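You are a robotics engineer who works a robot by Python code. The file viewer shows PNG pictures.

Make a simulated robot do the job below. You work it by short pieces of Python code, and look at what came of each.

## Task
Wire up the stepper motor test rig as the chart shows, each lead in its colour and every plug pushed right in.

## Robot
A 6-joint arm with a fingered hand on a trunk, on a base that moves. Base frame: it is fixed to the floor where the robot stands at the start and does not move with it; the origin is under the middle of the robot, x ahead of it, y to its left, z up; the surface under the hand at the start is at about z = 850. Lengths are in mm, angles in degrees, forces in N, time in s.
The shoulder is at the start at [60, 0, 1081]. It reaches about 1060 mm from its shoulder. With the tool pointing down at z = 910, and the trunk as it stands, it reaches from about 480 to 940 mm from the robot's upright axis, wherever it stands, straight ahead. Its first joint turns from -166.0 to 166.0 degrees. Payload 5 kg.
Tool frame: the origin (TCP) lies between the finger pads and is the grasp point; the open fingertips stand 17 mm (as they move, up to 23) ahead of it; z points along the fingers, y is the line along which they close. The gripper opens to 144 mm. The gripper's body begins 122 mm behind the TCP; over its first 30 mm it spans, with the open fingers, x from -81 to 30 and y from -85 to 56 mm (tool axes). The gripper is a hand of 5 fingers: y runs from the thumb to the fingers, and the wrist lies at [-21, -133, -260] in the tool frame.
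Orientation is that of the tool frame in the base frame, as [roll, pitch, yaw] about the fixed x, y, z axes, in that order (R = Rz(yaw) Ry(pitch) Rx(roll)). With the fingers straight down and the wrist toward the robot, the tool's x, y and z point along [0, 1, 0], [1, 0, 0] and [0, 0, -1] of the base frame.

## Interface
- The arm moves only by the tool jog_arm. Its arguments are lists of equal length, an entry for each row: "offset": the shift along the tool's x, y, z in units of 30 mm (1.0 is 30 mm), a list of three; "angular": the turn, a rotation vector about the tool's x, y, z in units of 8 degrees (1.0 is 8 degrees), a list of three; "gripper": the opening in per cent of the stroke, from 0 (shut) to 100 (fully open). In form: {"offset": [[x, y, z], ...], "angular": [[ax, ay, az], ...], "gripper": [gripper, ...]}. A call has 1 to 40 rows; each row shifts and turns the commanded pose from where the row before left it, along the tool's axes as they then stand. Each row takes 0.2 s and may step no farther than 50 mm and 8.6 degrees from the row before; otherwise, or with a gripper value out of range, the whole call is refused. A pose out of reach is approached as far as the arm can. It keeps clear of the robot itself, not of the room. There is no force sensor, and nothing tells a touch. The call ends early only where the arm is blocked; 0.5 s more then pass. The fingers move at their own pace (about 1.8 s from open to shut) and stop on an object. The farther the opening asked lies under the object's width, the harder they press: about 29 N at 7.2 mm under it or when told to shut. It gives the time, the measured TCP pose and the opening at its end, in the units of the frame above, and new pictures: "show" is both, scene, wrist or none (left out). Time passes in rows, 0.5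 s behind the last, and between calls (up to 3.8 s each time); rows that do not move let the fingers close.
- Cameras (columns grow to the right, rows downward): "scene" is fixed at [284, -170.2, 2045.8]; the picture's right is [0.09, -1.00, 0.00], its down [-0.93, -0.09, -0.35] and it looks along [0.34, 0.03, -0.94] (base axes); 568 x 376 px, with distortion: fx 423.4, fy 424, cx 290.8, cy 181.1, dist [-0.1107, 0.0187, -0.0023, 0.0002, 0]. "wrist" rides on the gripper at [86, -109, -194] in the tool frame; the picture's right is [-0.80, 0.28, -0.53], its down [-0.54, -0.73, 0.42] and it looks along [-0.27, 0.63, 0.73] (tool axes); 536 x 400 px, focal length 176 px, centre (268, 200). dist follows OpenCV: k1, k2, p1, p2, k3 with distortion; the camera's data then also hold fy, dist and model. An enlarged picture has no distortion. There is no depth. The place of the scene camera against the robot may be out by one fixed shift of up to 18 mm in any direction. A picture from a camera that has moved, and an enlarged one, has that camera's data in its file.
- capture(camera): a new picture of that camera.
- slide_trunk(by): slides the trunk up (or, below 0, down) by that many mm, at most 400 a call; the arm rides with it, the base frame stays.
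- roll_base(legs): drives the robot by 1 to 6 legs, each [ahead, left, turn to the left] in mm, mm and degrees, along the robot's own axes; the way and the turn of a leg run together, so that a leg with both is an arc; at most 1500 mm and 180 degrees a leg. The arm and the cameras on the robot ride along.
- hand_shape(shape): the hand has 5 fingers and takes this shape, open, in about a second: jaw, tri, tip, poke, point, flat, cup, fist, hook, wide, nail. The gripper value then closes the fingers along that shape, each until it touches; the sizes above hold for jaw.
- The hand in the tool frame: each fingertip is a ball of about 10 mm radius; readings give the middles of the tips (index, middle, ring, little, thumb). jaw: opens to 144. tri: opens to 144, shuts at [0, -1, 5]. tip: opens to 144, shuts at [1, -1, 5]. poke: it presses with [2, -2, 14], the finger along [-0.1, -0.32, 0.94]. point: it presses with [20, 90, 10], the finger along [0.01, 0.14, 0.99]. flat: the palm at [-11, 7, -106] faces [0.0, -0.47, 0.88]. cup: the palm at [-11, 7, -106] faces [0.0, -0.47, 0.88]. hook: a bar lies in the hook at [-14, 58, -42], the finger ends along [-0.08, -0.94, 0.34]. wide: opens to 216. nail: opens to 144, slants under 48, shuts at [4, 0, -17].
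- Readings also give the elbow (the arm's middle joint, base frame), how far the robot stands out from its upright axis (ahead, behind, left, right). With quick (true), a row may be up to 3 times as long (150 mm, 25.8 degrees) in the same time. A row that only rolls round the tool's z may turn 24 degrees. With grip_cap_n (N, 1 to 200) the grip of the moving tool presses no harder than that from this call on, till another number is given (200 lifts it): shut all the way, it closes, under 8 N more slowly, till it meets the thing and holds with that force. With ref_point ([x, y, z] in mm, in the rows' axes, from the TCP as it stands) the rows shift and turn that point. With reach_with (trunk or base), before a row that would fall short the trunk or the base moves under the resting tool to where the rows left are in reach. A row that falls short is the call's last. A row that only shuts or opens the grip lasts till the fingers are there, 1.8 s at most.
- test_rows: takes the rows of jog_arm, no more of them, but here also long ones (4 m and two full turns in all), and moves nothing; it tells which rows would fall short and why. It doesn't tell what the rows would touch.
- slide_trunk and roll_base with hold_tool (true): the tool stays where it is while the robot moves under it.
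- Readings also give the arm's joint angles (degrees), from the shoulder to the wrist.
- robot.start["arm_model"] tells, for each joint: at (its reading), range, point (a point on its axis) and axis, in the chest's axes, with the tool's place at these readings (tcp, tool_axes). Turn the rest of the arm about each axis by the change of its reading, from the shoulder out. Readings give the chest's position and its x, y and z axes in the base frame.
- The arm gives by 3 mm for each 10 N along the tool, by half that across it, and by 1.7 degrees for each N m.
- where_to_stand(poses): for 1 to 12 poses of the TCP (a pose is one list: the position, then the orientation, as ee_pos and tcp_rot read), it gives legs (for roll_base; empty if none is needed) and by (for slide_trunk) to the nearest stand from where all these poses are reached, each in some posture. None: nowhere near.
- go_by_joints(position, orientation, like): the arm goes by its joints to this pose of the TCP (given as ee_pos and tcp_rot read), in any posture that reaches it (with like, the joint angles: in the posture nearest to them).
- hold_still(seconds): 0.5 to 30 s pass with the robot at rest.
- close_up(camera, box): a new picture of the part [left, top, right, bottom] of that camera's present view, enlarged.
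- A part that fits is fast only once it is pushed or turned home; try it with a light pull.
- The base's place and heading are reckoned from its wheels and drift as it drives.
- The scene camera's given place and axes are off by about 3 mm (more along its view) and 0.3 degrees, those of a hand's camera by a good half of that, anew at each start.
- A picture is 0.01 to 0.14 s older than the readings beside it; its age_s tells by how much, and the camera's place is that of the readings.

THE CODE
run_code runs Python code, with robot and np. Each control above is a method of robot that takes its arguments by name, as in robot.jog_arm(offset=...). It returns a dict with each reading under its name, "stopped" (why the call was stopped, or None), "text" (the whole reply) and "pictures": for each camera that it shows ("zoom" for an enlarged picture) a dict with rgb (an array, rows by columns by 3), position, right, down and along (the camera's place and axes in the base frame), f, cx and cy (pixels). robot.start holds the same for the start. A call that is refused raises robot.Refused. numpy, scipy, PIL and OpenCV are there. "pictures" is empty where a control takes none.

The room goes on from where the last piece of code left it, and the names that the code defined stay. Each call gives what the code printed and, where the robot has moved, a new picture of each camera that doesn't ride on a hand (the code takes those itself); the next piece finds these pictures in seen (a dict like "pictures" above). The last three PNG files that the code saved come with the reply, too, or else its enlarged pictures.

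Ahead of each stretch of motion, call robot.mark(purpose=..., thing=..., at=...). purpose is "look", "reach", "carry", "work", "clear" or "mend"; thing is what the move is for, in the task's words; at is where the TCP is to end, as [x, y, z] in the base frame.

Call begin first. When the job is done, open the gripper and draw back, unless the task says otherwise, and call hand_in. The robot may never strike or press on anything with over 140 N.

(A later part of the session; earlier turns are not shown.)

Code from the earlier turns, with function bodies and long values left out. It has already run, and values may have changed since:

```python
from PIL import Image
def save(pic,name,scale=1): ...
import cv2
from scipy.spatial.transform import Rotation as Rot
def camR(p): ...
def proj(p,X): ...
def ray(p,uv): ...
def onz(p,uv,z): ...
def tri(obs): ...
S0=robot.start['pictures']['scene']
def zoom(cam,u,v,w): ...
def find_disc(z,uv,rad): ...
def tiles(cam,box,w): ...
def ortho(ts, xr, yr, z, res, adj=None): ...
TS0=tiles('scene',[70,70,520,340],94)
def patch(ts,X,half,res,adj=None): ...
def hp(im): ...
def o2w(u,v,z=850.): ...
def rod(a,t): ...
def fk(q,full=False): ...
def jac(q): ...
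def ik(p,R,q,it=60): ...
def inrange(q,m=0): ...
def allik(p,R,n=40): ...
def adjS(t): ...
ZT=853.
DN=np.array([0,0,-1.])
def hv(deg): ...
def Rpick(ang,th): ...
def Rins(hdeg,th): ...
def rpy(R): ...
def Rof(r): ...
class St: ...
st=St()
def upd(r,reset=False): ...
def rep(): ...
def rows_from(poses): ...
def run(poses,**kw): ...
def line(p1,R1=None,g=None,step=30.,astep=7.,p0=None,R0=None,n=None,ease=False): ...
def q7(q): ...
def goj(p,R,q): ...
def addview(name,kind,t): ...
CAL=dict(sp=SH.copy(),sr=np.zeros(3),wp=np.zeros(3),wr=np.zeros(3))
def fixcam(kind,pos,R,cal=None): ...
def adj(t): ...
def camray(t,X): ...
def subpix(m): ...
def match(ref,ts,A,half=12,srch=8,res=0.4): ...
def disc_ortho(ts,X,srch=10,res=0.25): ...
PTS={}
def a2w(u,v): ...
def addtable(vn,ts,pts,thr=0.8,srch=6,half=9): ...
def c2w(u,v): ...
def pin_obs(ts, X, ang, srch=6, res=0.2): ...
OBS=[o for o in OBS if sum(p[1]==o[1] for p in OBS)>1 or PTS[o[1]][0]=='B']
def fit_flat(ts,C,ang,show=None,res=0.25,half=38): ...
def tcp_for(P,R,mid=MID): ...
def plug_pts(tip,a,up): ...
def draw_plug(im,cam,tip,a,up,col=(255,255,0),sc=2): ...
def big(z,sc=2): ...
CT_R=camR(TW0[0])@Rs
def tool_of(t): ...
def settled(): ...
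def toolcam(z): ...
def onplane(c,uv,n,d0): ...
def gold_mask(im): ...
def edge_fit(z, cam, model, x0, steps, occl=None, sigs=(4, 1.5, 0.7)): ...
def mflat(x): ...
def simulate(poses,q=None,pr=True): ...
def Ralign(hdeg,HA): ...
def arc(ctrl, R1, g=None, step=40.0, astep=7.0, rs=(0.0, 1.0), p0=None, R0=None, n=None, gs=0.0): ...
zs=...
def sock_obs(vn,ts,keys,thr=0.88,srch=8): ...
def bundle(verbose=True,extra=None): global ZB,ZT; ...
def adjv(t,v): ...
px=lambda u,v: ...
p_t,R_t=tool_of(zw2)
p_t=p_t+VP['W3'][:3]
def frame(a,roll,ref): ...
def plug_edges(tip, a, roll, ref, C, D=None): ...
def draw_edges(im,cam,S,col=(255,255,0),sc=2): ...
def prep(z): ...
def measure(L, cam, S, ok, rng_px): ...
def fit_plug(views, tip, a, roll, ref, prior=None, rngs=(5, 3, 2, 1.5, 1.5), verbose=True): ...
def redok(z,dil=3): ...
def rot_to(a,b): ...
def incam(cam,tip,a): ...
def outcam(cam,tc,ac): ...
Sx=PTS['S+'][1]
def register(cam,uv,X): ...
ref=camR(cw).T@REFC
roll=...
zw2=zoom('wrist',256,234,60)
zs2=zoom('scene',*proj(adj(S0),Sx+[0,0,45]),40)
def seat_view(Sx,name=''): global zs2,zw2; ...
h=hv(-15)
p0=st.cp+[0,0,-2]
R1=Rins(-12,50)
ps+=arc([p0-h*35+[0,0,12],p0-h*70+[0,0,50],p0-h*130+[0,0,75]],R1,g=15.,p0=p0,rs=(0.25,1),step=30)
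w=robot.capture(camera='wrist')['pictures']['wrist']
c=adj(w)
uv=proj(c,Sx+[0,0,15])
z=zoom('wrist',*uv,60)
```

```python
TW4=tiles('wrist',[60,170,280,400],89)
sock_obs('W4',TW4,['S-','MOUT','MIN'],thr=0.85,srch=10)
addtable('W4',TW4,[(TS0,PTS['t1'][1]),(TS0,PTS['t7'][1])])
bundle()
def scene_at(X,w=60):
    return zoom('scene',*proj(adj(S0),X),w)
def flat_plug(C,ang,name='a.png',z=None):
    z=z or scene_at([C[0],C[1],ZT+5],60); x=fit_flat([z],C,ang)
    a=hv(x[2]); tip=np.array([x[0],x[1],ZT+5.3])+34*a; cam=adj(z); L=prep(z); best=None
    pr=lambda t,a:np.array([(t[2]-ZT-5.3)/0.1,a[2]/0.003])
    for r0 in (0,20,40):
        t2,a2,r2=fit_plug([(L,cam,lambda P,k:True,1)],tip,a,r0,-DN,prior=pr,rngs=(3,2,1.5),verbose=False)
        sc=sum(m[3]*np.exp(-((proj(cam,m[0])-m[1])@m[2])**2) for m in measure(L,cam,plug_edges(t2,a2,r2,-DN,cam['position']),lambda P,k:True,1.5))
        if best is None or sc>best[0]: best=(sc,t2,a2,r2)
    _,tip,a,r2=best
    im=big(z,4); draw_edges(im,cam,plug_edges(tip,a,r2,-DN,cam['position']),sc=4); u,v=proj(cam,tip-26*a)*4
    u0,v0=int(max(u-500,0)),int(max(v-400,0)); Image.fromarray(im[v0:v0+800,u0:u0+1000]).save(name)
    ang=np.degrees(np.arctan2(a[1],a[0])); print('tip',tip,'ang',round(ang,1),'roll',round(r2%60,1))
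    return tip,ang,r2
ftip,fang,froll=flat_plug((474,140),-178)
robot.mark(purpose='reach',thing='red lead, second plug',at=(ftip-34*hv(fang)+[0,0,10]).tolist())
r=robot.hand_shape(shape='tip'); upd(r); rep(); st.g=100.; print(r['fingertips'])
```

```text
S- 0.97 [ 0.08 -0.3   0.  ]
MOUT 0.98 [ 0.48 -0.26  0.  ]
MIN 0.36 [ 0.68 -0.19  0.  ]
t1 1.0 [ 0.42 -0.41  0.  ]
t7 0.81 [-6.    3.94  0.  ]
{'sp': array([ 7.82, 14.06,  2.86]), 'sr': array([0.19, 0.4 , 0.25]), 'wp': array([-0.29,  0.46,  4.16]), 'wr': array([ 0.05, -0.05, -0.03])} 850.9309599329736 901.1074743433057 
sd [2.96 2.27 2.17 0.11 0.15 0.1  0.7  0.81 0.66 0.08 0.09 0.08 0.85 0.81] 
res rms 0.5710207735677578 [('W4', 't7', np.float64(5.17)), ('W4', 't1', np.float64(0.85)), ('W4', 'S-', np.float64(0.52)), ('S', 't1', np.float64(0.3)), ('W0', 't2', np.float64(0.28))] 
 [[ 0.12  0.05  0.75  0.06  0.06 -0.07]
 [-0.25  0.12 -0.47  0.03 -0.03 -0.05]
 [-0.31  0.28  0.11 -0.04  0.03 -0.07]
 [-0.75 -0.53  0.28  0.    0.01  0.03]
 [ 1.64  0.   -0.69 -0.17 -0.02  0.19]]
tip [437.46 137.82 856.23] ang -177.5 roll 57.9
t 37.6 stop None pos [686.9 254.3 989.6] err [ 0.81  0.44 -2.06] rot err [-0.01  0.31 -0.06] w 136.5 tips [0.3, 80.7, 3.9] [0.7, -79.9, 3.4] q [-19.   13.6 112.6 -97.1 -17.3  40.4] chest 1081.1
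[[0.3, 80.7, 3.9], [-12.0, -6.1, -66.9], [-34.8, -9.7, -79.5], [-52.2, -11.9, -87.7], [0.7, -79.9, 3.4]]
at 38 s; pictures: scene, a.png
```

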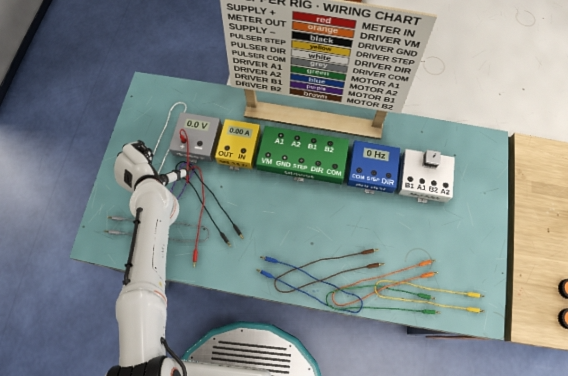

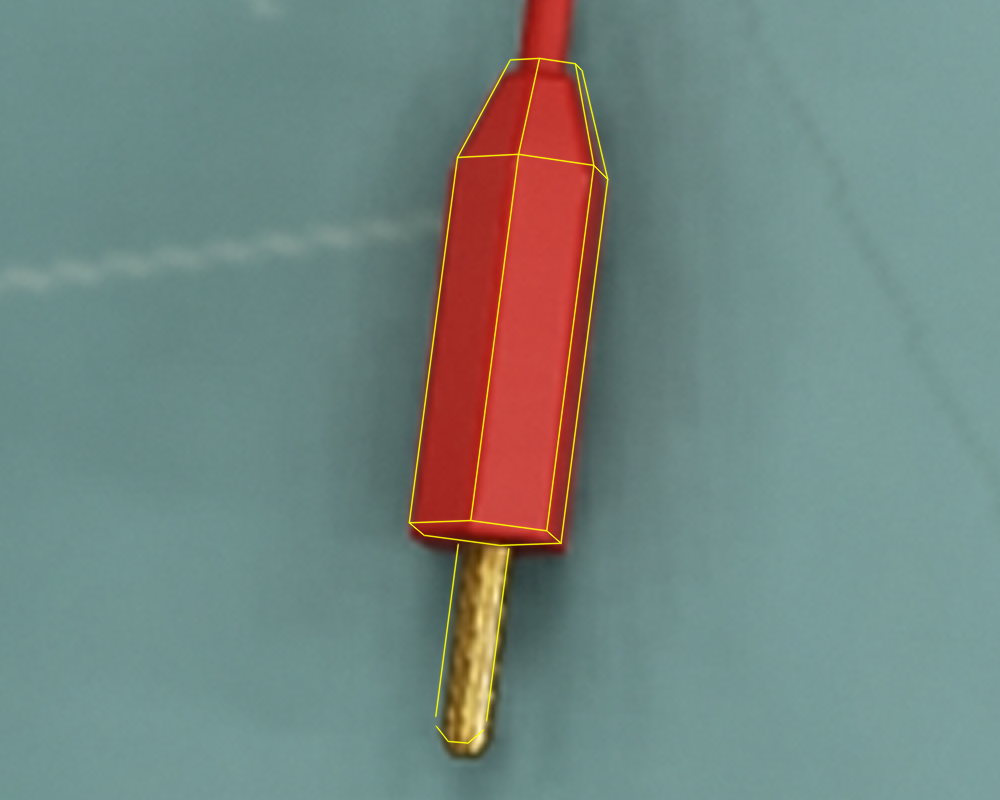

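```python
OBS=[o for o in OBS if not(o[0]=='W4' and o[1]=='t7')]; bundle()
c=adj(zs)
for nm,uv,xs in (('PIP',(290,190),(-70,-76,-82)),('DIP',(383,330),(-62,-68,-74))):
    d=R_t.T@ray(c,px(*uv)); o=R_t.T@(c['position']-p_t)
    for x_ in xs:
        P=o+d*(x_-o[0])/d[0]; print(nm,P,[round(-P[0]*np.sin(t)+P[2]*np.cos(t)+9*np.cos(t),1) for t in np.radians([30,35,40,45])])
def flat_plug(C,ang,name='a.png',z=None):
    z=z or scene_at([C[0],C[1],ZT+5],60); x=fit_flat([z],C,ang)
    a=hv(x[2]); tip0=np.array([x[0],x[1],ZT+5.3])+34.5*a; cam=adj(z); L=prep(z); best=None; b=np.cross(a,DN)
    pr=lambda t,a:np.array([(t[2]-ZT-5.3)/0.1,a[2]/0.003])
    for r0 in (0,30):
      for da in (-1.2,0,1.2):
        t2,a2,r2=fit_plug([(L,cam,lambda P,k:True,1)],tip0+da*a,a,r0,-DN,prior=pr,rngs=(4,3,2,1.5),verbose=False)
        sc=sum(m[3]*np.exp(-((proj(cam,m[0])-m[1])@m[2])**2) for m in measure(L,cam,plug_edges(t2,a2,r2,-DN,cam['position']),lambda P,k:True,1.5))
        if best is None or sc>best[0]: best=(sc,t2,a2,r2)
    _,tip,a,r2=best
    im=big(z,3); draw_edges(im,cam,plug_edges(tip,a,r2,-DN,cam['position']),sc=3); u,v=proj(cam,tip-26*a)*3
    u0,v0=int(max(u-400,0)),int(max(v-350,0)); Image.fromarray(im[v0:v0+700,u0:u0+800]).save(name)
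    ang=np.degrees(np.arctan2(a[1],a[0])); print('tip',tip,'ang',round(ang,1),'roll',round(r2%60,1))
    return tip,ang,r2
ftip,fang,froll=flat_plug((472,140),-178)
```

```text
{'sp': array([ 6.31, 13.6 ,  3.63]), 'sr': array([0.22, 0.32, 0.19]), 'wp': array([0.18, 0.08, 3.62]), 'wr': array([ 0.05, -0.08, -0.02])} 851.1557985801506 901.0973106708757 
sd [2.87 2.24 2.03 0.11 0.14 0.09 0.67 0.78 0.61 0.08 0.09 0.08 0.82 0.78] 
res rms 0.09433528277994327 [('W0', 't2', np.float64(0.27)), ('W0', 't16', np.float64(0.25)), ('S', 't16', np.float64(0.21)), ('S', 't2', np.float64(0.21)), ('W0', 't15', np.float64(0.2))] 
 [[ 0.21  0.01  0.51  0.01  0.04 -0.01]
 [-0.11  0.13 -0.55  0.04 -0.03 -0.  ]
 [-0.18  0.26 -0.08 -0.04  0.04 -0.03]
 [ 0.27 -0.59  0.04 -0.    0.01  0.05]
 [-0.2   0.11  0.06 -0.04 -0.    0.01]]
PIP [-70.    12.37 -64.16] [np.float64(-12.8), np.float64(-5.0), np.float64(2.7), np.float64(10.5)]
PIP [-76.     8.43 -70.28] [np.float64(-15.1), np.float64(-6.6), np.float64(1.9), np.float64(10.4)]
PIP [-82.     4.48 -76.41] [np.float64(-17.4), np.float64(-8.2), np.float64(1.1), np.float64(10.3)]
DIP [-62.   -13.5  -80.02] [np.float64(-30.5), np.float64(-22.6), np.float64(-14.5), np.float64(-6.4)]
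DIP [-68.   -17.21 -85.95] [np.float64(-32.6), np.float64(-24.0), np.float64(-15.2), np.float64(-6.3)]
DIP [-74.   -20.91 -91.89] [np.float64(-34.8), np.float64(-25.5), np.float64(-15.9), np.float64(-6.3)]
tip [437.09 137.47 856.46] ang -176.4 roll 29.8
at 38 s; pictures: a.png
```

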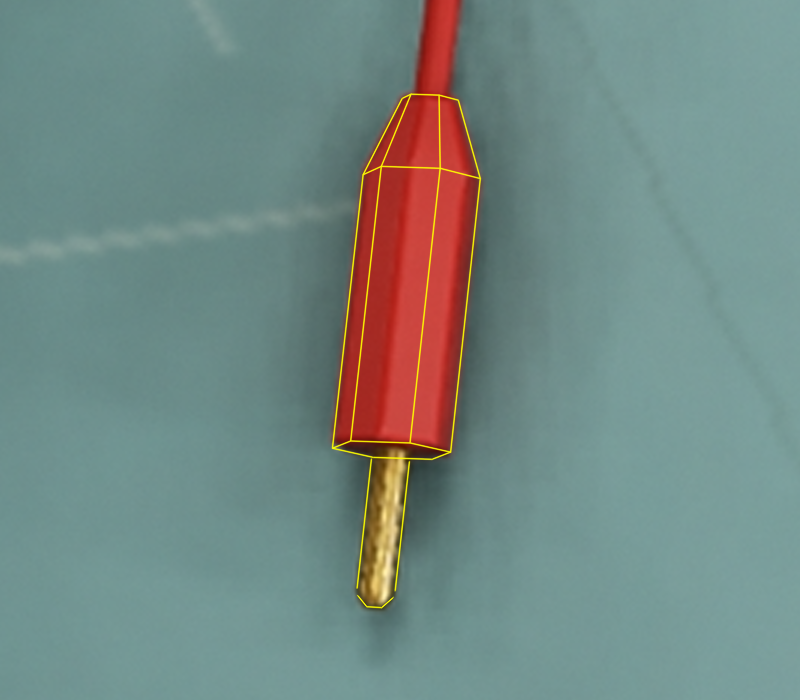

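```python
TH=38.; MID=np.array([0.7,-0.5,4.5]); GD=34.
Rp=Rpick(fang,TH); G=ftip-GD*hv(fang); G[2]=ZT+10
Ph=tcp_for(G+[0,0,14],Rp,MID)
ps=arc([st.cp+[-90,-40,10],Ph+[0,0,90],Ph],Rp,g=17.,rs=(0,0.85))
o=simulate(ps)
if all(x[1] for x in o):
    run(ps); settled()
    z=zoom('wrist',250,240,100); im=big(z); c=adj(z); draw_edges(im,c,plug_edges(ftip,hv(fang),0,-DN,c['position'])); Image.fromarray(im).save('z.png')
    w=robot.capture(camera='wrist')['pictures']['wrist']; save(w,'w.png',2)
```

```text
[674. 249. 993.] [ -18.   12.  113. -105.  -20.   49.] True 9.0 25 1010
[656. 240. 993.] [ -17.   11.  113. -115.  -26.   63.] True 14.0 34 1011
[637. 231. 993.] [ -15.   11.  111. -121.  -34.   75.] True 11.8 46 1012
[621. 222. 992.] [ -13.   11.  109. -123.  -43.   84.] True 8.8 57 1012
[606. 215. 990.] [ -11.   13.  106. -124.  -52.   90.] True 8.6 68 1011
[592. 207. 987.] [ -10.   15.  103. -123.  -60.   96.] True 8.4 77 1009
[579. 200. 984.] [  -9.   17.  100. -122.  -68.  101.] True 8.1 81 1006
[565. 193. 980.] [  -7.   20.   98. -120.  -76.  105.] True 7.8 83 1003
[552. 185. 975.] [  -6.   23.   95. -118.  -84.  110.] True 7.5 83 998
[539. 178. 969.] [  -5.   26.   92. -116.  -91.  114.] True 7.1 82 992
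[525. 170. 961.] [  -4.   30.   90. -113.  -98.  118.] True 6.7 81 984
[511. 162. 951.] [  -3.   33.   89. -111. -104.  122.] True 6.2 80 974
[495. 153. 936.] [  -3.   37.   87. -108. -109.  125.] True 5.4 79 950
[480. 144. 911.] [  -2.   40.   88. -108. -110.  124.] True 3.1 79 919
[475. 141. 889.] [  -2.   41.   89. -110. -107.  121.] True 3.1 80 898
[474. 140. 878.] [  -2.   42.   90. -111. -106.  120.] True 1.3 80 887
t 41.8 stop None pos [471.9 143.  876.2] err [-2.41  2.69 -2.07] rot err [0.37 0.43 0.1 ] w 26.6 tips [1.1, 21.0, 5.8] [-0.3, -24.4, 3.6] q [  -1.9   42.6   89.8 -110.1 -106.3  120. ] chest 1081.1
settled [472.65 142.39 877.59] err [-1.66  2.08 -0.69] rot err [ 0.31  0.49 -0.06]
at 42 s; pictures: scene, z.png, w.png
```

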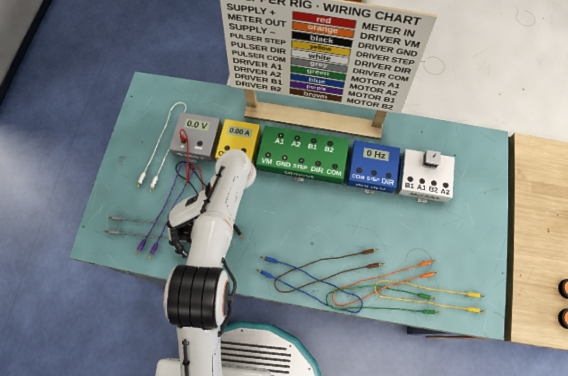

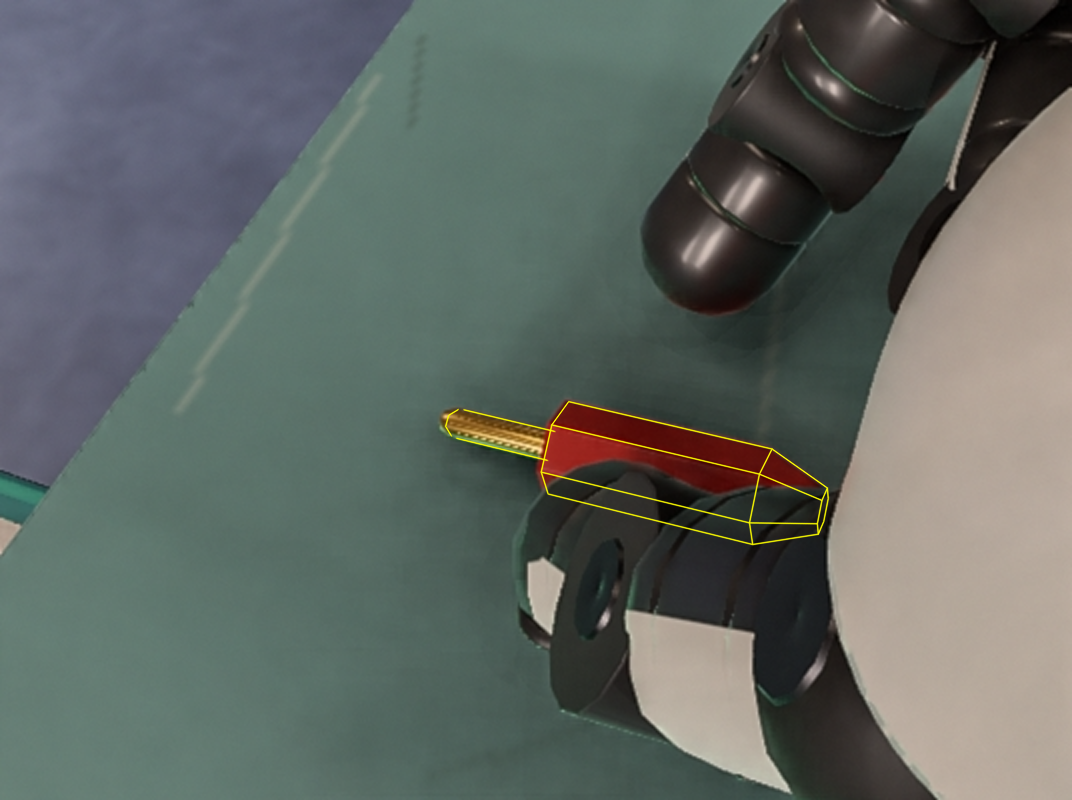

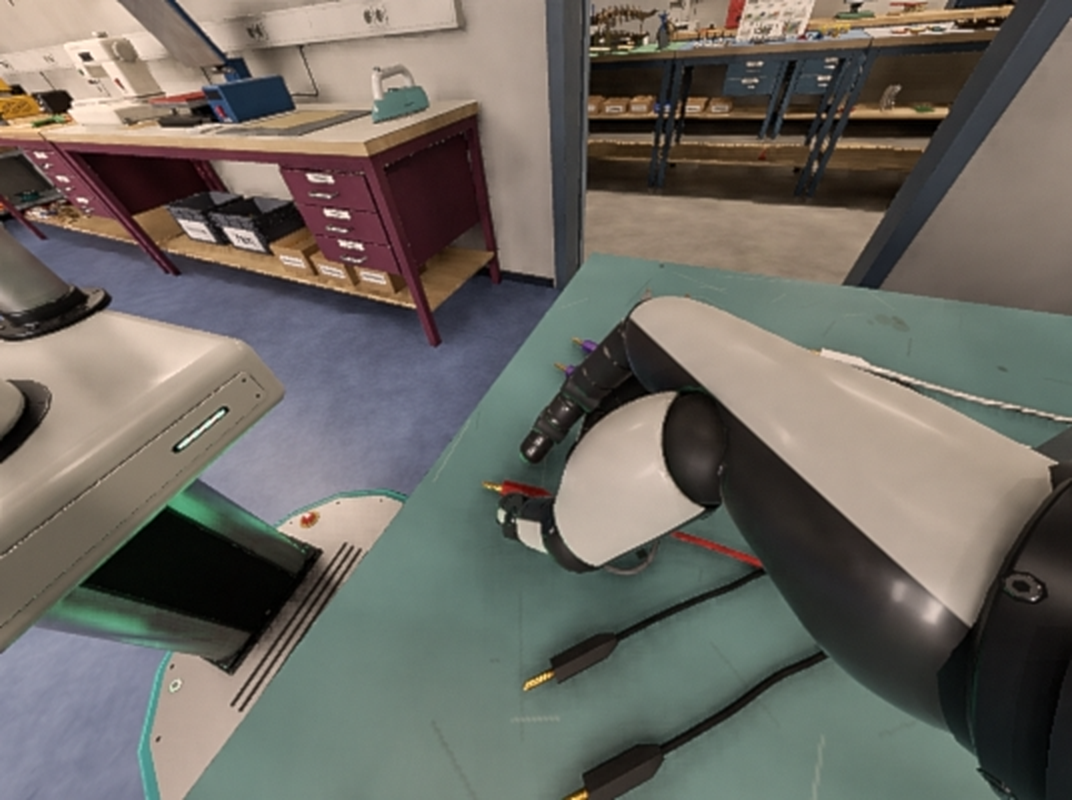

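```python
Roff=Rot.from_rotvec(np.radians([0.2,0.32,-0.08])).as_matrix()
st.cp=np.array([455,181,1040.])+Roff@(st.cp-[-0.34,-1.77,0]-[454.4,182.5,1040.3]); st.cR=Roff@st.cR
e=(st.p+np.array(st.r['ee_pos']))/2-st.cp; print(e)
run(line(tcp_for(G+[0,0,-1.0],Rp,MID)-e*[.7,.7,0],Rp,n=4,ease=True)); settled()
z=zoom('wrist',250,240,100); im=big(z); c=adj(z); draw_edges(im,c,plug_edges(ftip,hv(fang),0,-DN,c['position'])); Image.fromarray(im).save('z.png')
print([st.p+st.R@np.array(st.r['fingertips'][i]) for i in (0,4)],G)
```

```text
[-2.01  1.58 -0.83]
t 43.1 stop None pos [475.6 140.4 866.3] err [-0.12  1.2   3.03] rot err [-0.08 -0.   -0.13] w 27.6 tips [1.1, 21.0, 5.8] [1.4, -24.0, 4.3] q [  -1.7   43.9   88.9 -110.8 -105.3  119.2] chest 1081.3
settled [478.49 141.9  866.08] err [2.78 2.69 2.81] rot err [ 0.18  0.04 -0.13]
[array([472.79, 162.6 , 862.26]), array([476.2 , 117.72, 863.48])] [471.02 139.6  861.16]
at 43 s; pictures: scene, z.png
```

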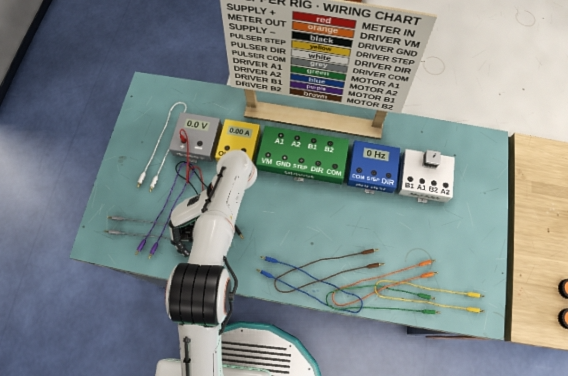

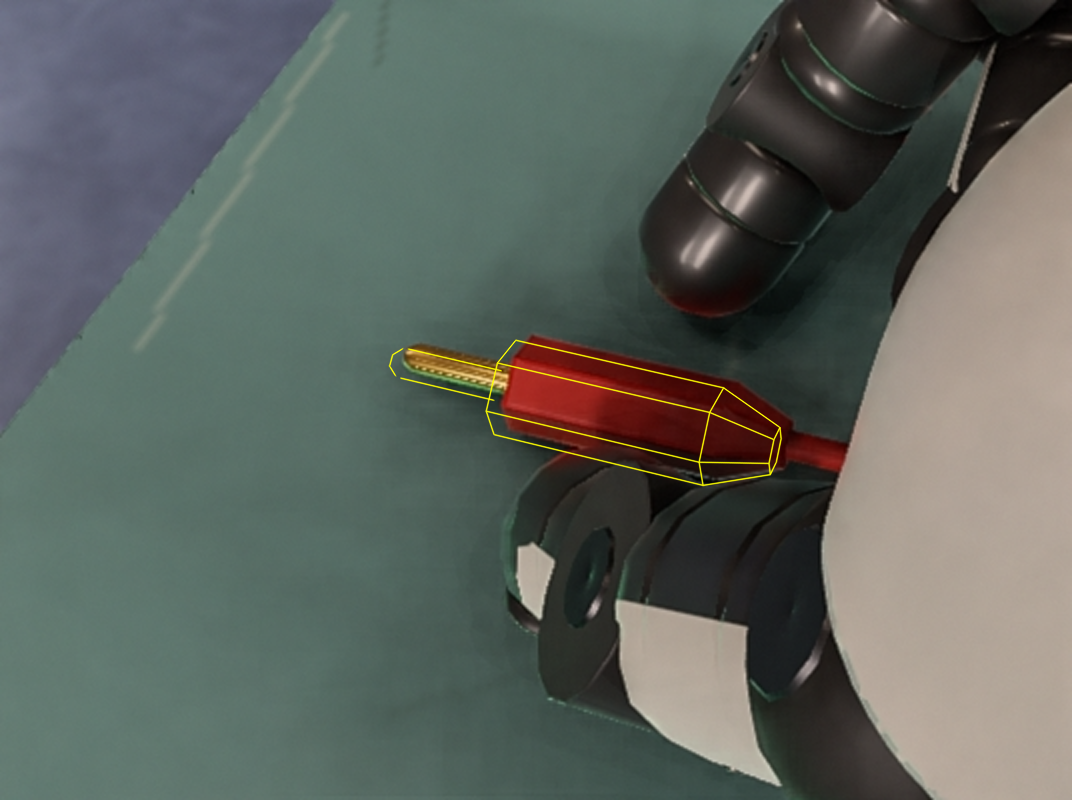

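```python
p=st.cp+[0,0,1.2]
run([(p,Rp,st.g),(p,Rp,0.)],grip_cap_n=10)
zA=zoom('wrist',256,236,70); save(zA,'z1.png',2)
robot.mark(purpose='carry',thing='red lead, second plug',at=(PTS['MIN'][1]+[0,0,30]).tolist())
run(line(st.cp+[0,0,22],Rp,n=4))
zB=zoom('wrist',256,236,70); save(zB,'z2.png',2)
```

```text
t 44.2 stop None pos [475.2 139.4 864.7] err [-0.52  0.2   0.23] rot err [-0.33  0.18 -0.04] w 18.0 tips [2.0, 9.7, 3.4] [2.5, -13.4, 1.9] q [  -1.7   43.8   89.2 -111.1 -104.9  119. ] chest 1081.1
t 45.6 stop None pos [475.3 140.5 884.8] err [-0.42  1.3  -1.67] rot err [-0.08 -0.   -0.13] w 0.0 tips [2.2, 9.0, 6.9] [0.1, -10.0, 3.4] q [  -1.7   41.7   89.4 -110.1 -107.   121.1] chest 1081.1
at 46 s; pictures: scene, z1.png, z2.png
```

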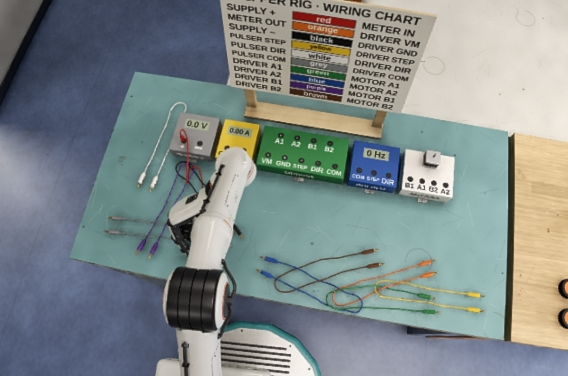

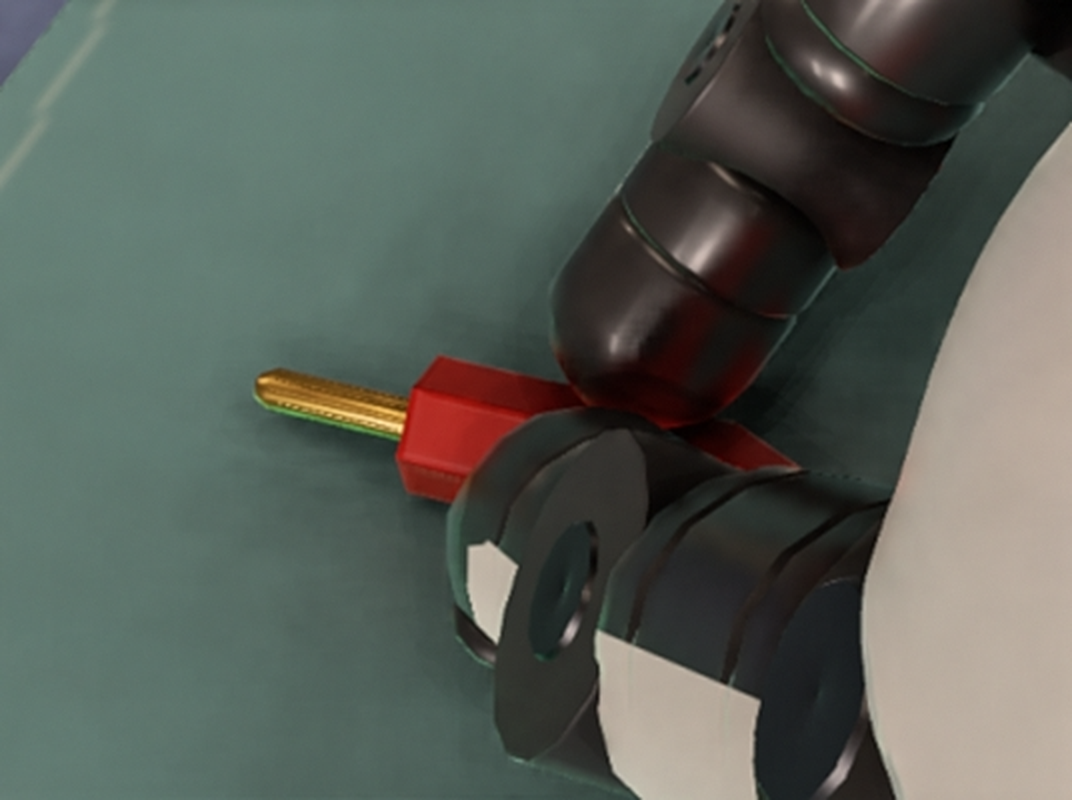

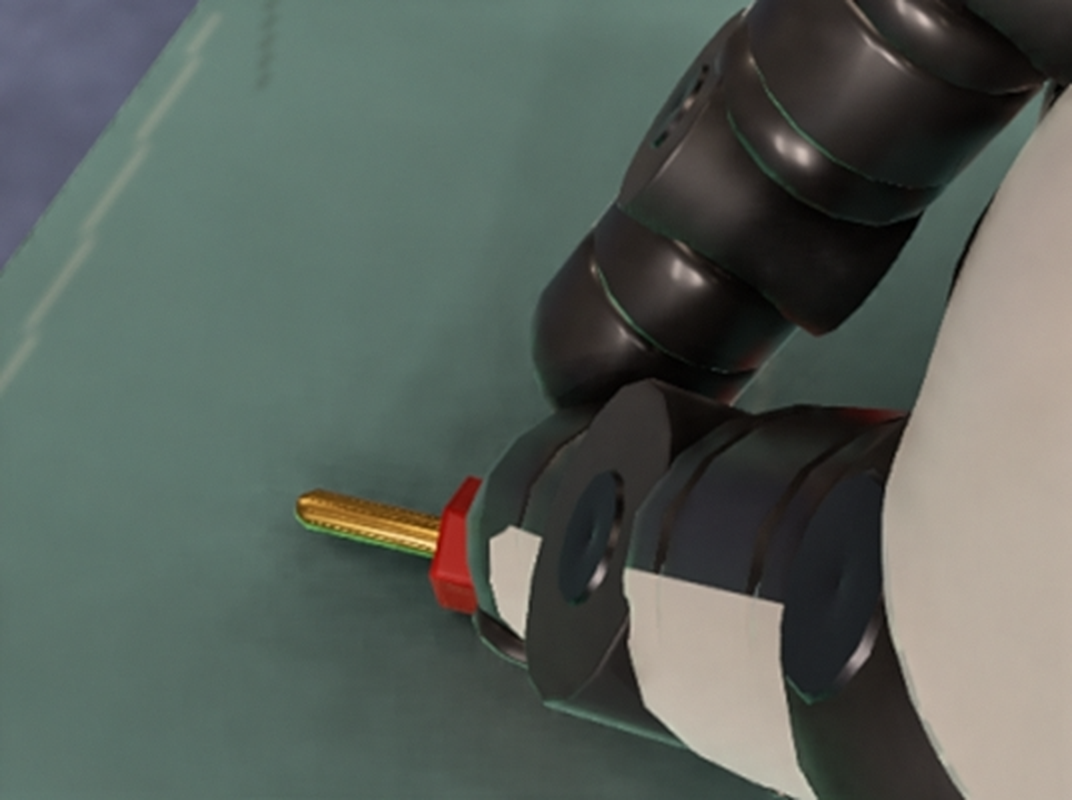

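```python
robot.mark(purpose='mend',thing='red lead, second plug',at=(G+[0,0,-12]).tolist())
r=robot.hand_shape(shape='nail'); upd(r); rep(); st.g=100.
z=zoom('wrist',250,245,100); c=adj(z); im=big(z); draw_edges(im,c,plug_edges(ftip,hv(fang),0,-DN,c['position'])); Image.fromarray(im).save('z1.png')
TH=28.; MID=np.array([3.7,-0.5,-17.])
Rp=Rpick(fang,TH); G=ftip-GD*hv(fang); G[2]=ZT+11
ps=line(tcp_for(G+[0,0,13],Rp,MID),Rp,g=16.,n=9,ease=True)
run(ps); settled()
z=zoom('wrist',256,240,89); c=adj(z); im=big(z); draw_edges(im,c,plug_edges(ftip,hv(fang),0,-DN,c['position'])); Image.fromarray(im).save('z2.png')
```

```text
t 46.5 stop None pos [476.7 138.3 886.4] err [ 0.98 -0.9  -0.07] rot err [-0.08  0.09 -0.03] w 135.3 tips [0.4, 75.3, 5.8] [1.3, -79.0, 3.6] q [  -1.6   41.7   89.3 -110.1 -107.2  121.2] chest 1081.1
t 49.2 stop None pos [465.  141.4 856.9] err [-1.29  1.59 -1.51] rot err [ 0.01 -0.1  -0.19] w 26.3 tips [3.9, 23.3, -15.4] [2.7, -24.2, -17.6] q [  -1.5   35.9  100.  -115.5  -91.4  105. ] chest 1081.1
settled [466.09 139.59 858.47] err [-0.2  -0.21  0.06] rot err [ 0.21  0.04 -0.33]
at 49 s; pictures: scene, z1.png, z2.png
```

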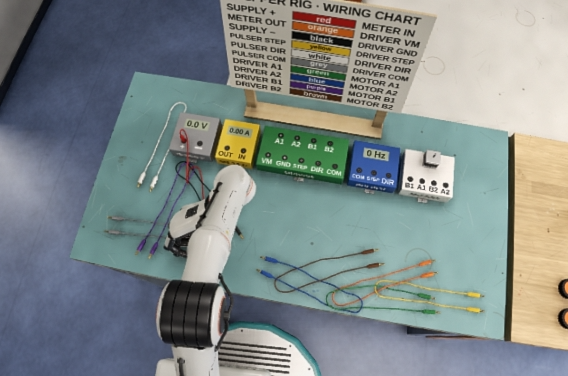

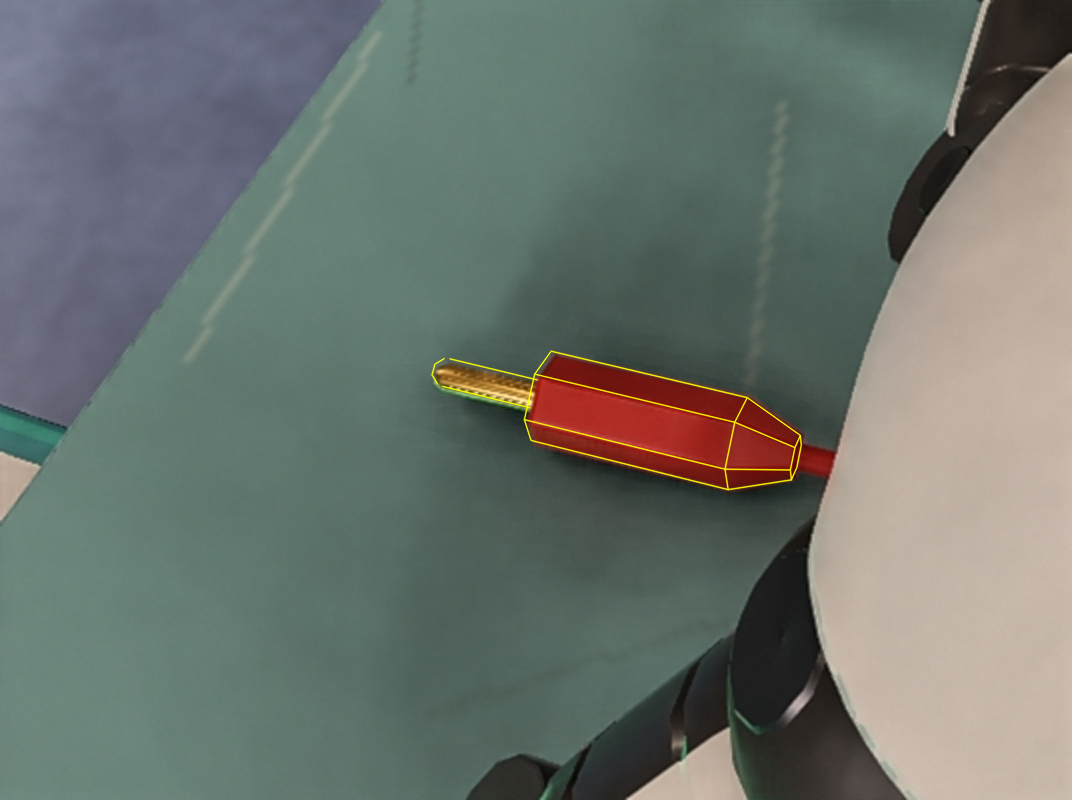

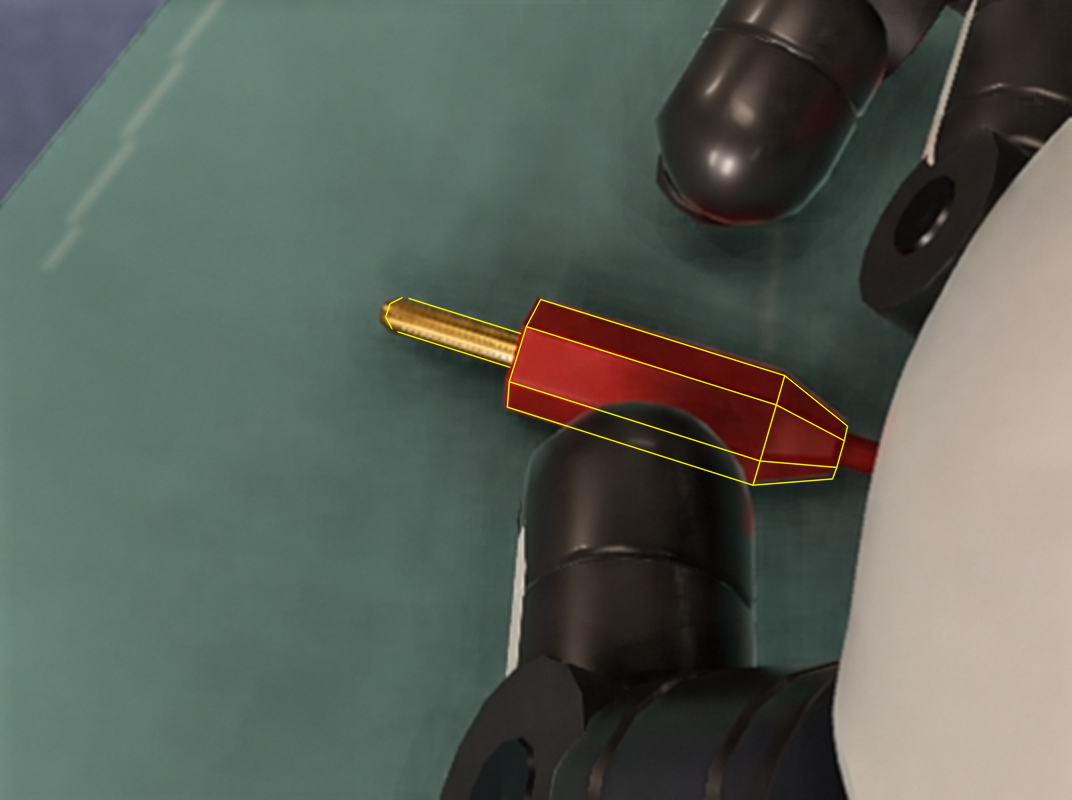

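```python
p=tcp_for(G+[0,0,-1.5],Rp,MID)
run(line(p,Rp,n=4,ease=True)); settled()
zA=zoom('wrist',263,236,70); save(zA,'z0.png',2)
run([(p,Rp,0.)],grip_cap_n=5)
zA=zoom('wrist',263,236,70); save(zA,'z1.png',2)
robot.mark(purpose='carry',thing='red lead, second plug',at=(PTS['MIN'][1]+[0,0,30]).tolist())
run(line(st.cp+[0,0,24],Rp,n=3))
zB=zoom('wrist',263,236,70); save(zB,'z2.png',2)
```

```text
t 50.5 stop None pos [467.1 139.1 843.5] err [ 0.81 -0.71 -0.41] rot err [-0.17 -0.11  0.  ] w 23.9 tips [4.0, 22.2, -15.8] [3.7, -23.3, -18.0] q [  -1.5   37.3   99.6 -115.9  -90.2  103.8] chest 1081.2
settled [466.96 140.45 845.07] err [0.67 0.65 1.16] rot err [ 0.23 -0.12 -0.22]
t 51.2 stop None pos [467.  139.  843.3] err [ 0.71 -0.81 -0.61] rot err [-0.26 -0.12 -0.15] w 14.3 tips [4.2, 15.5, -15.3] [3.5, -18.3, -17.9] q [  -1.5   37.3   99.7 -116.   -90.1  103.7] chest 1081.1
t 52.3 stop None pos [464.  143.1 866.4] err [-2.29  3.29 -1.51] rot err [-0.09 -0.01 -0.14] w 2.9 tips [5.7, 9.7, -15.8] [3.3, -14.3, -17.8] q [  -1.7   34.8  100.2 -115.2  -92.2  106. ] chest 1081.1
at 52 s; pictures: scene, z0.png, z1.png, z2.png
```

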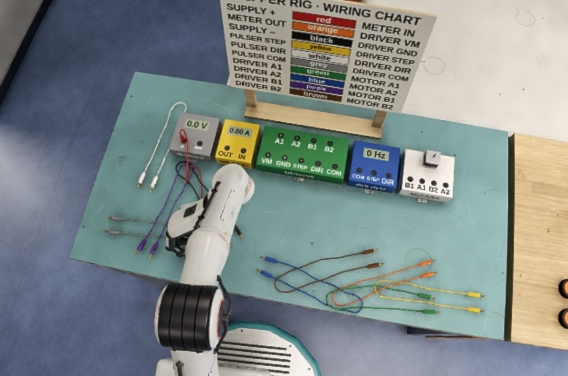

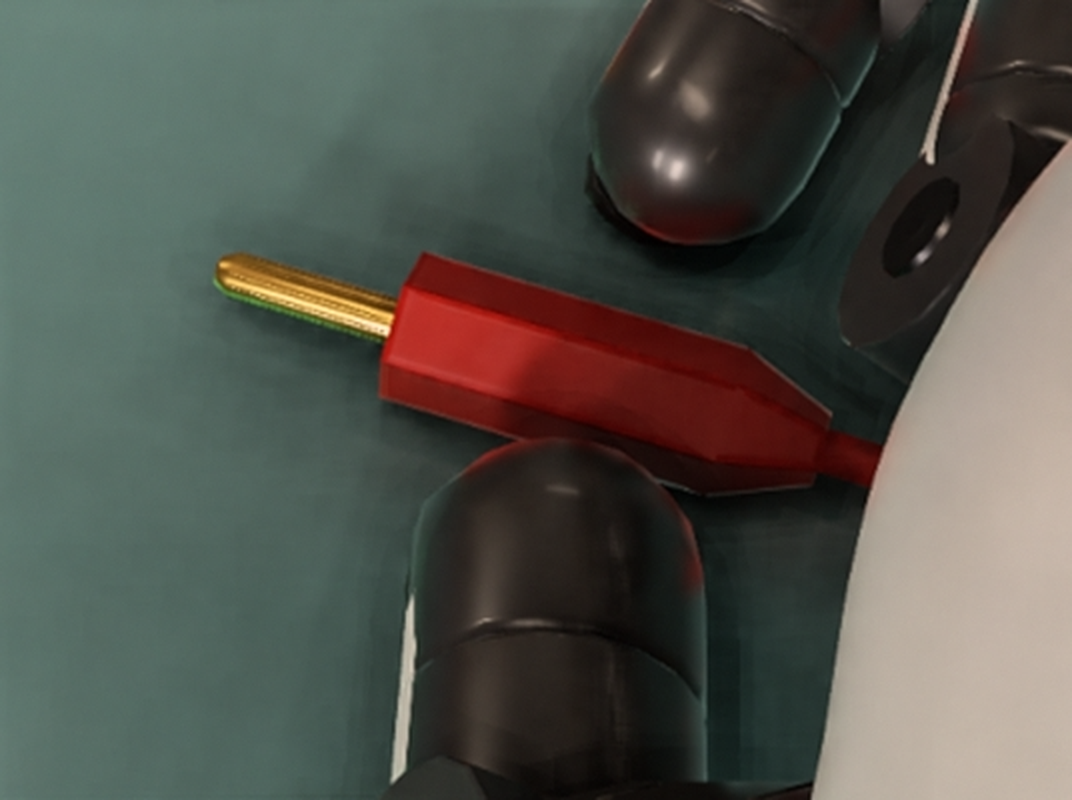

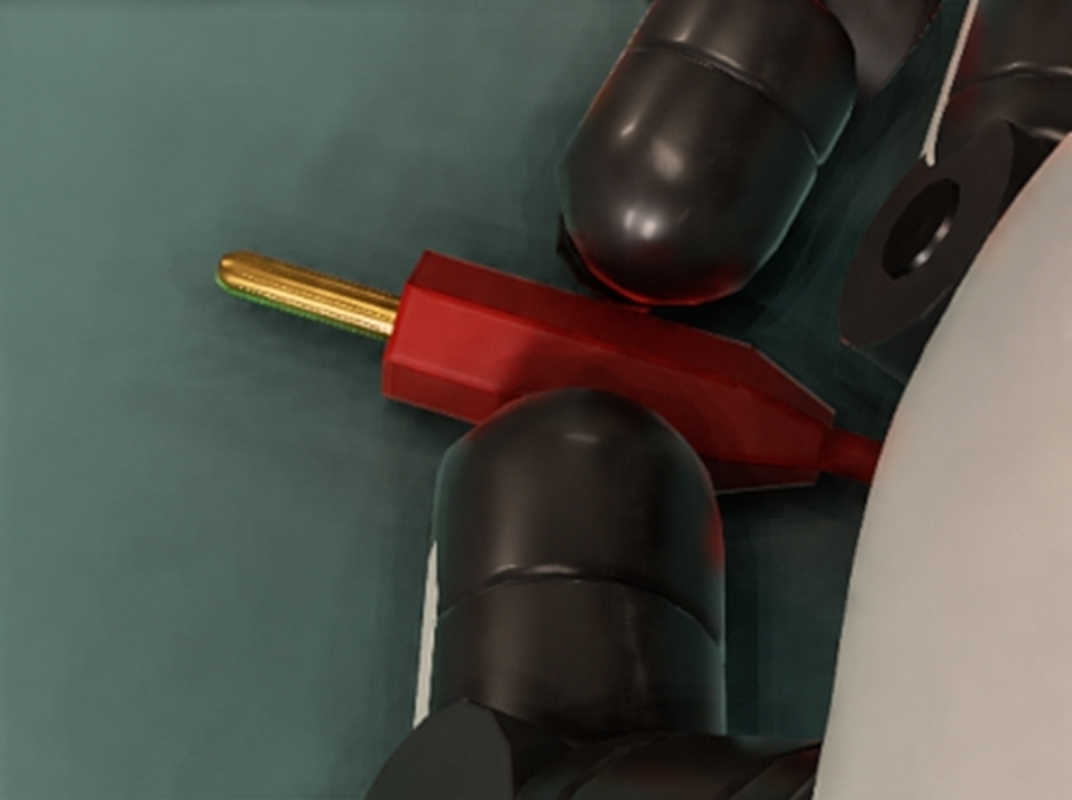

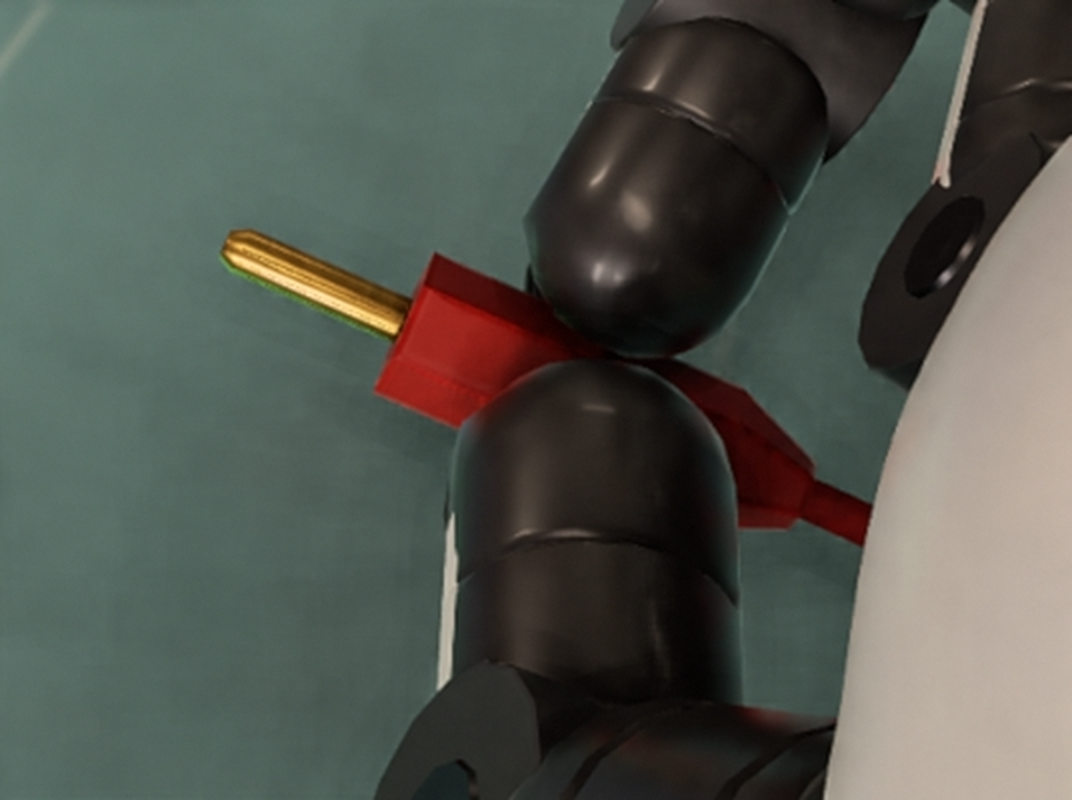

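```python
CT_p=np.array([86.,-108.7,-194.1])
def toolcam(z):
    t=dict(z); R=Rot.from_rotvec(np.radians(CAL['wr'])).as_matrix()@CT_R
    t['position']=CT_p+CT_R.T@CAL['wp']; t['right'],t['down'],t['along']=R; return t
def segdist(o,d,A,B):
    # distance of the ray (o,d) from the segment AB
    t=np.linspace(0,1,12)[:,None]; P=A+(B-A)*t-o; return np.linalg.norm(P-np.outer(P@d,d),axis=1).min()
def finger_ok(cam,p=np.zeros(3),R=np.eye(3),extra=False,m=1.2):
    f=np.array(st.r['fingertips']); th=np.array([3.6,-13.3,-17.5]); ix=np.array([5.2,9.8,-14.8])
    caps=[(th,th+[0,-33,-16],11.3),(ix,ix+[0,22,-10],9.3)]
    if extra: caps+=[(np.array([-66,14,-62.]),np.array([-58,-12,-76.]),11),(np.array([-66,14,-62.]),np.array([-70,40,-100.]),11),(np.array([-40,28,-50.]),np.array([-37,2,-60.]),11)]
    caps=[(p+R@A,p+R@B,r) for A,B,r in caps]
    def ok(P,k):
        d=ray(cam,P); return all(segdist(cam['position'],d,A,B)>r+m for A,B,r in caps)
    return ok
GROOVE=np.array([4.5,-1.4,-8.6]); HA0=np.array([0.96,0.03,0.275]); HA0/=np.linalg.norm(HA0); REFT=np.array([0,1.,0])
def score_plug(L,cam,tip,a,roll,ref,ok):
    return sum(m[3]*np.exp(-((proj(cam,m[0])-m[1])@m[2]/0.7)**2) for m in measure(L,cam,plug_edges(tip,a,roll,ref,cam['position']),ok,1.5))
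def inhand(z=None,name='z.png',init=None):
    z=z or zoom('wrist',260,234,60); c=toolcam(z); L=prep(z); ok=finger_ok(c)
    def prior(t,a):
        v=GROOVE-t; v=v-a*(v@a); return np.r_[v/0.5,(a-HA0)/0.03]
    n=np.cross(HA0,ray(c,proj(c,GROOVE))); n/=np.linalg.norm(n); cands=[]
    Lb=cv2.GaussianBlur(L,(0,0),1.5); gx,gy=cv2.Sobel(Lb,cv2.CV_32F,1,0),cv2.Sobel(Lb,cv2.CV_32F,0,1)
    def quick(tip,a):
        s=0
        for A,B,k in plug_edges(tip,a,0,REFT,c['position']):
            if k=='i' or 17<(tip-A)@a<45 or 17<(tip-B)@a<43: continue
            if k=='s' and abs((A-B)@a)>20: B=A+(B-A)*0.22
            u,v=proj(c,A),proj(c,B); l=np.linalg.norm(v-u); N=np.array([(v-u)[1],-(v-u)[0]])/(l+1e-6)
            P=np.clip(np.round(u+(v-u)*np.linspace(.1,.9,6)[:,None]).astype(int),0,[535,399])
            s+=l*np.sqrt(np.linalg.norm(gx[P[:,1],P[:,0]]*N[0]+gy[P[:,1],P[:,0]]*N[1],axis=1)).mean()
        return s
    if init is None:
        for da in np.arange(-12,12.1,2):
            a=HA0*np.cos(np.radians(da))+n*np.sin(np.radians(da))
            for dn_ in np.arange(-2.4,2.5,0.8):
                for s in np.arange(26,38,1.): tip=GROOVE+n*dn_+a*s; cands.append((quick(tip,a),tip,a))
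        cands.sort(key=lambda x:-x[0]); starts=[(t,a,r0) for _,t,a in cands[:2] for r0 in (-20,0,20)]
    else: starts=[init]
    best=None
    for t,a,r0 in starts:
        t2,a2,r2=fit_plug([(L,c,ok,1)],t,a,r0,REFT,prior=prior,verbose=False); sc=score_plug(L,c,t2,a2,r2,REFT,ok)
        if best is None or sc>best[0]: best=(sc,t2,a2,r2)
    sc,t,a,r2=best
    print('in hand: score',round(sc,1),'tip',t,'a',np.round(a,3).tolist(),'theta',round(np.degrees(np.arctan2(a[2],a[0])),1),'roll',round(r2,1),'grip at',round((t-GROOVE)@a,1))
    if name:
        im=big(z); draw_edges(im,c,plug_edges(t,a,r2,REFT,c['position'])); Image.fromarray(im).save(name)
    return t,a,r2
HT,HA,HR=inhand()
Sx=PTS['MIN'][1]; Ri=Ralign(-15,HA); Pi=Sx+[-5,0,26]-Ri@HT
ps=arc([st.cp+[40,-10,130],Pi+[-100,0,60],Pi],Ri,rs=(0.05,0.9))
o=simulate(ps)
```

```text
in hand: score 20.7 tip [33.23 -0.89  0.7 ] a [0.952, 0.058, 0.301] theta 17.6 roll -7.3 grip at 30.2
[471. 138. 881.] [  -1.   34.   99. -115.  -95.  108.] True 2.6 87 905
[484. 134. 906.] [  -1.   31.   99. -116.  -94.  108.] True 3.8 87 930
[500. 128. 927.] [  -1.   26.  100. -117.  -90.  105.] True 4.8 88 951
[516. 121. 943.] [  -0.   22.  102. -119.  -85.  101.] True 4.9 88 966
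[532. 115. 954.] [   0.   18.  104. -121.  -80.   97.] True 5.5 88 976
[548. 108. 964.] [   1.   15.  107. -122.  -74.   91.] True 6.0 87 985
[563. 102. 971.] [   1.   12.  109. -123.  -67.   85.] True 6.4 85 991
[579.  96. 977.] [   1.    9.  112. -123.  -60.   79.] True 6.8 79 996
[594.  89. 982.] [   1.    7.  115. -121.  -53.   71.] True 7.9 71 999
[610.  83. 986.] [   2.    5.  118. -118.  -47.   61.] True 9.7 61 1001
[627.  77. 988.] [   2.    4.  121. -112.  -40.   49.] True 12.3 52 1002
[644.  71. 990.] [   2.    4.  124. -101.  -35.   33.] True 15.9 44 1002
[662.  65. 991.] [  2.   5. 126. -85. -31.  13.] True 20.1 39 1000
[681.  59. 990.] [  2.   7. 127. -65. -32.  -9.] True 21.8 38 998
[703.  52. 988.] [  3.  10. 128. -47. -36. -28.] True 18.8 43 993
[728.  46. 984.] [  3.  15. 127. -32. -44. -41.] True 14.8 51 986
[759.  40. 974.] [  3.  22. 124. -23. -51. -48.] True 8.9 60 957
[780.  38. 965.] [  3.  25. 120. -24. -51. -48.] True 4.0 60 948
[791.  38. 959.] [  3.  27. 118. -24. -51. -48.] True 1.9 61 942
at 52 s; pictures: z.png
```

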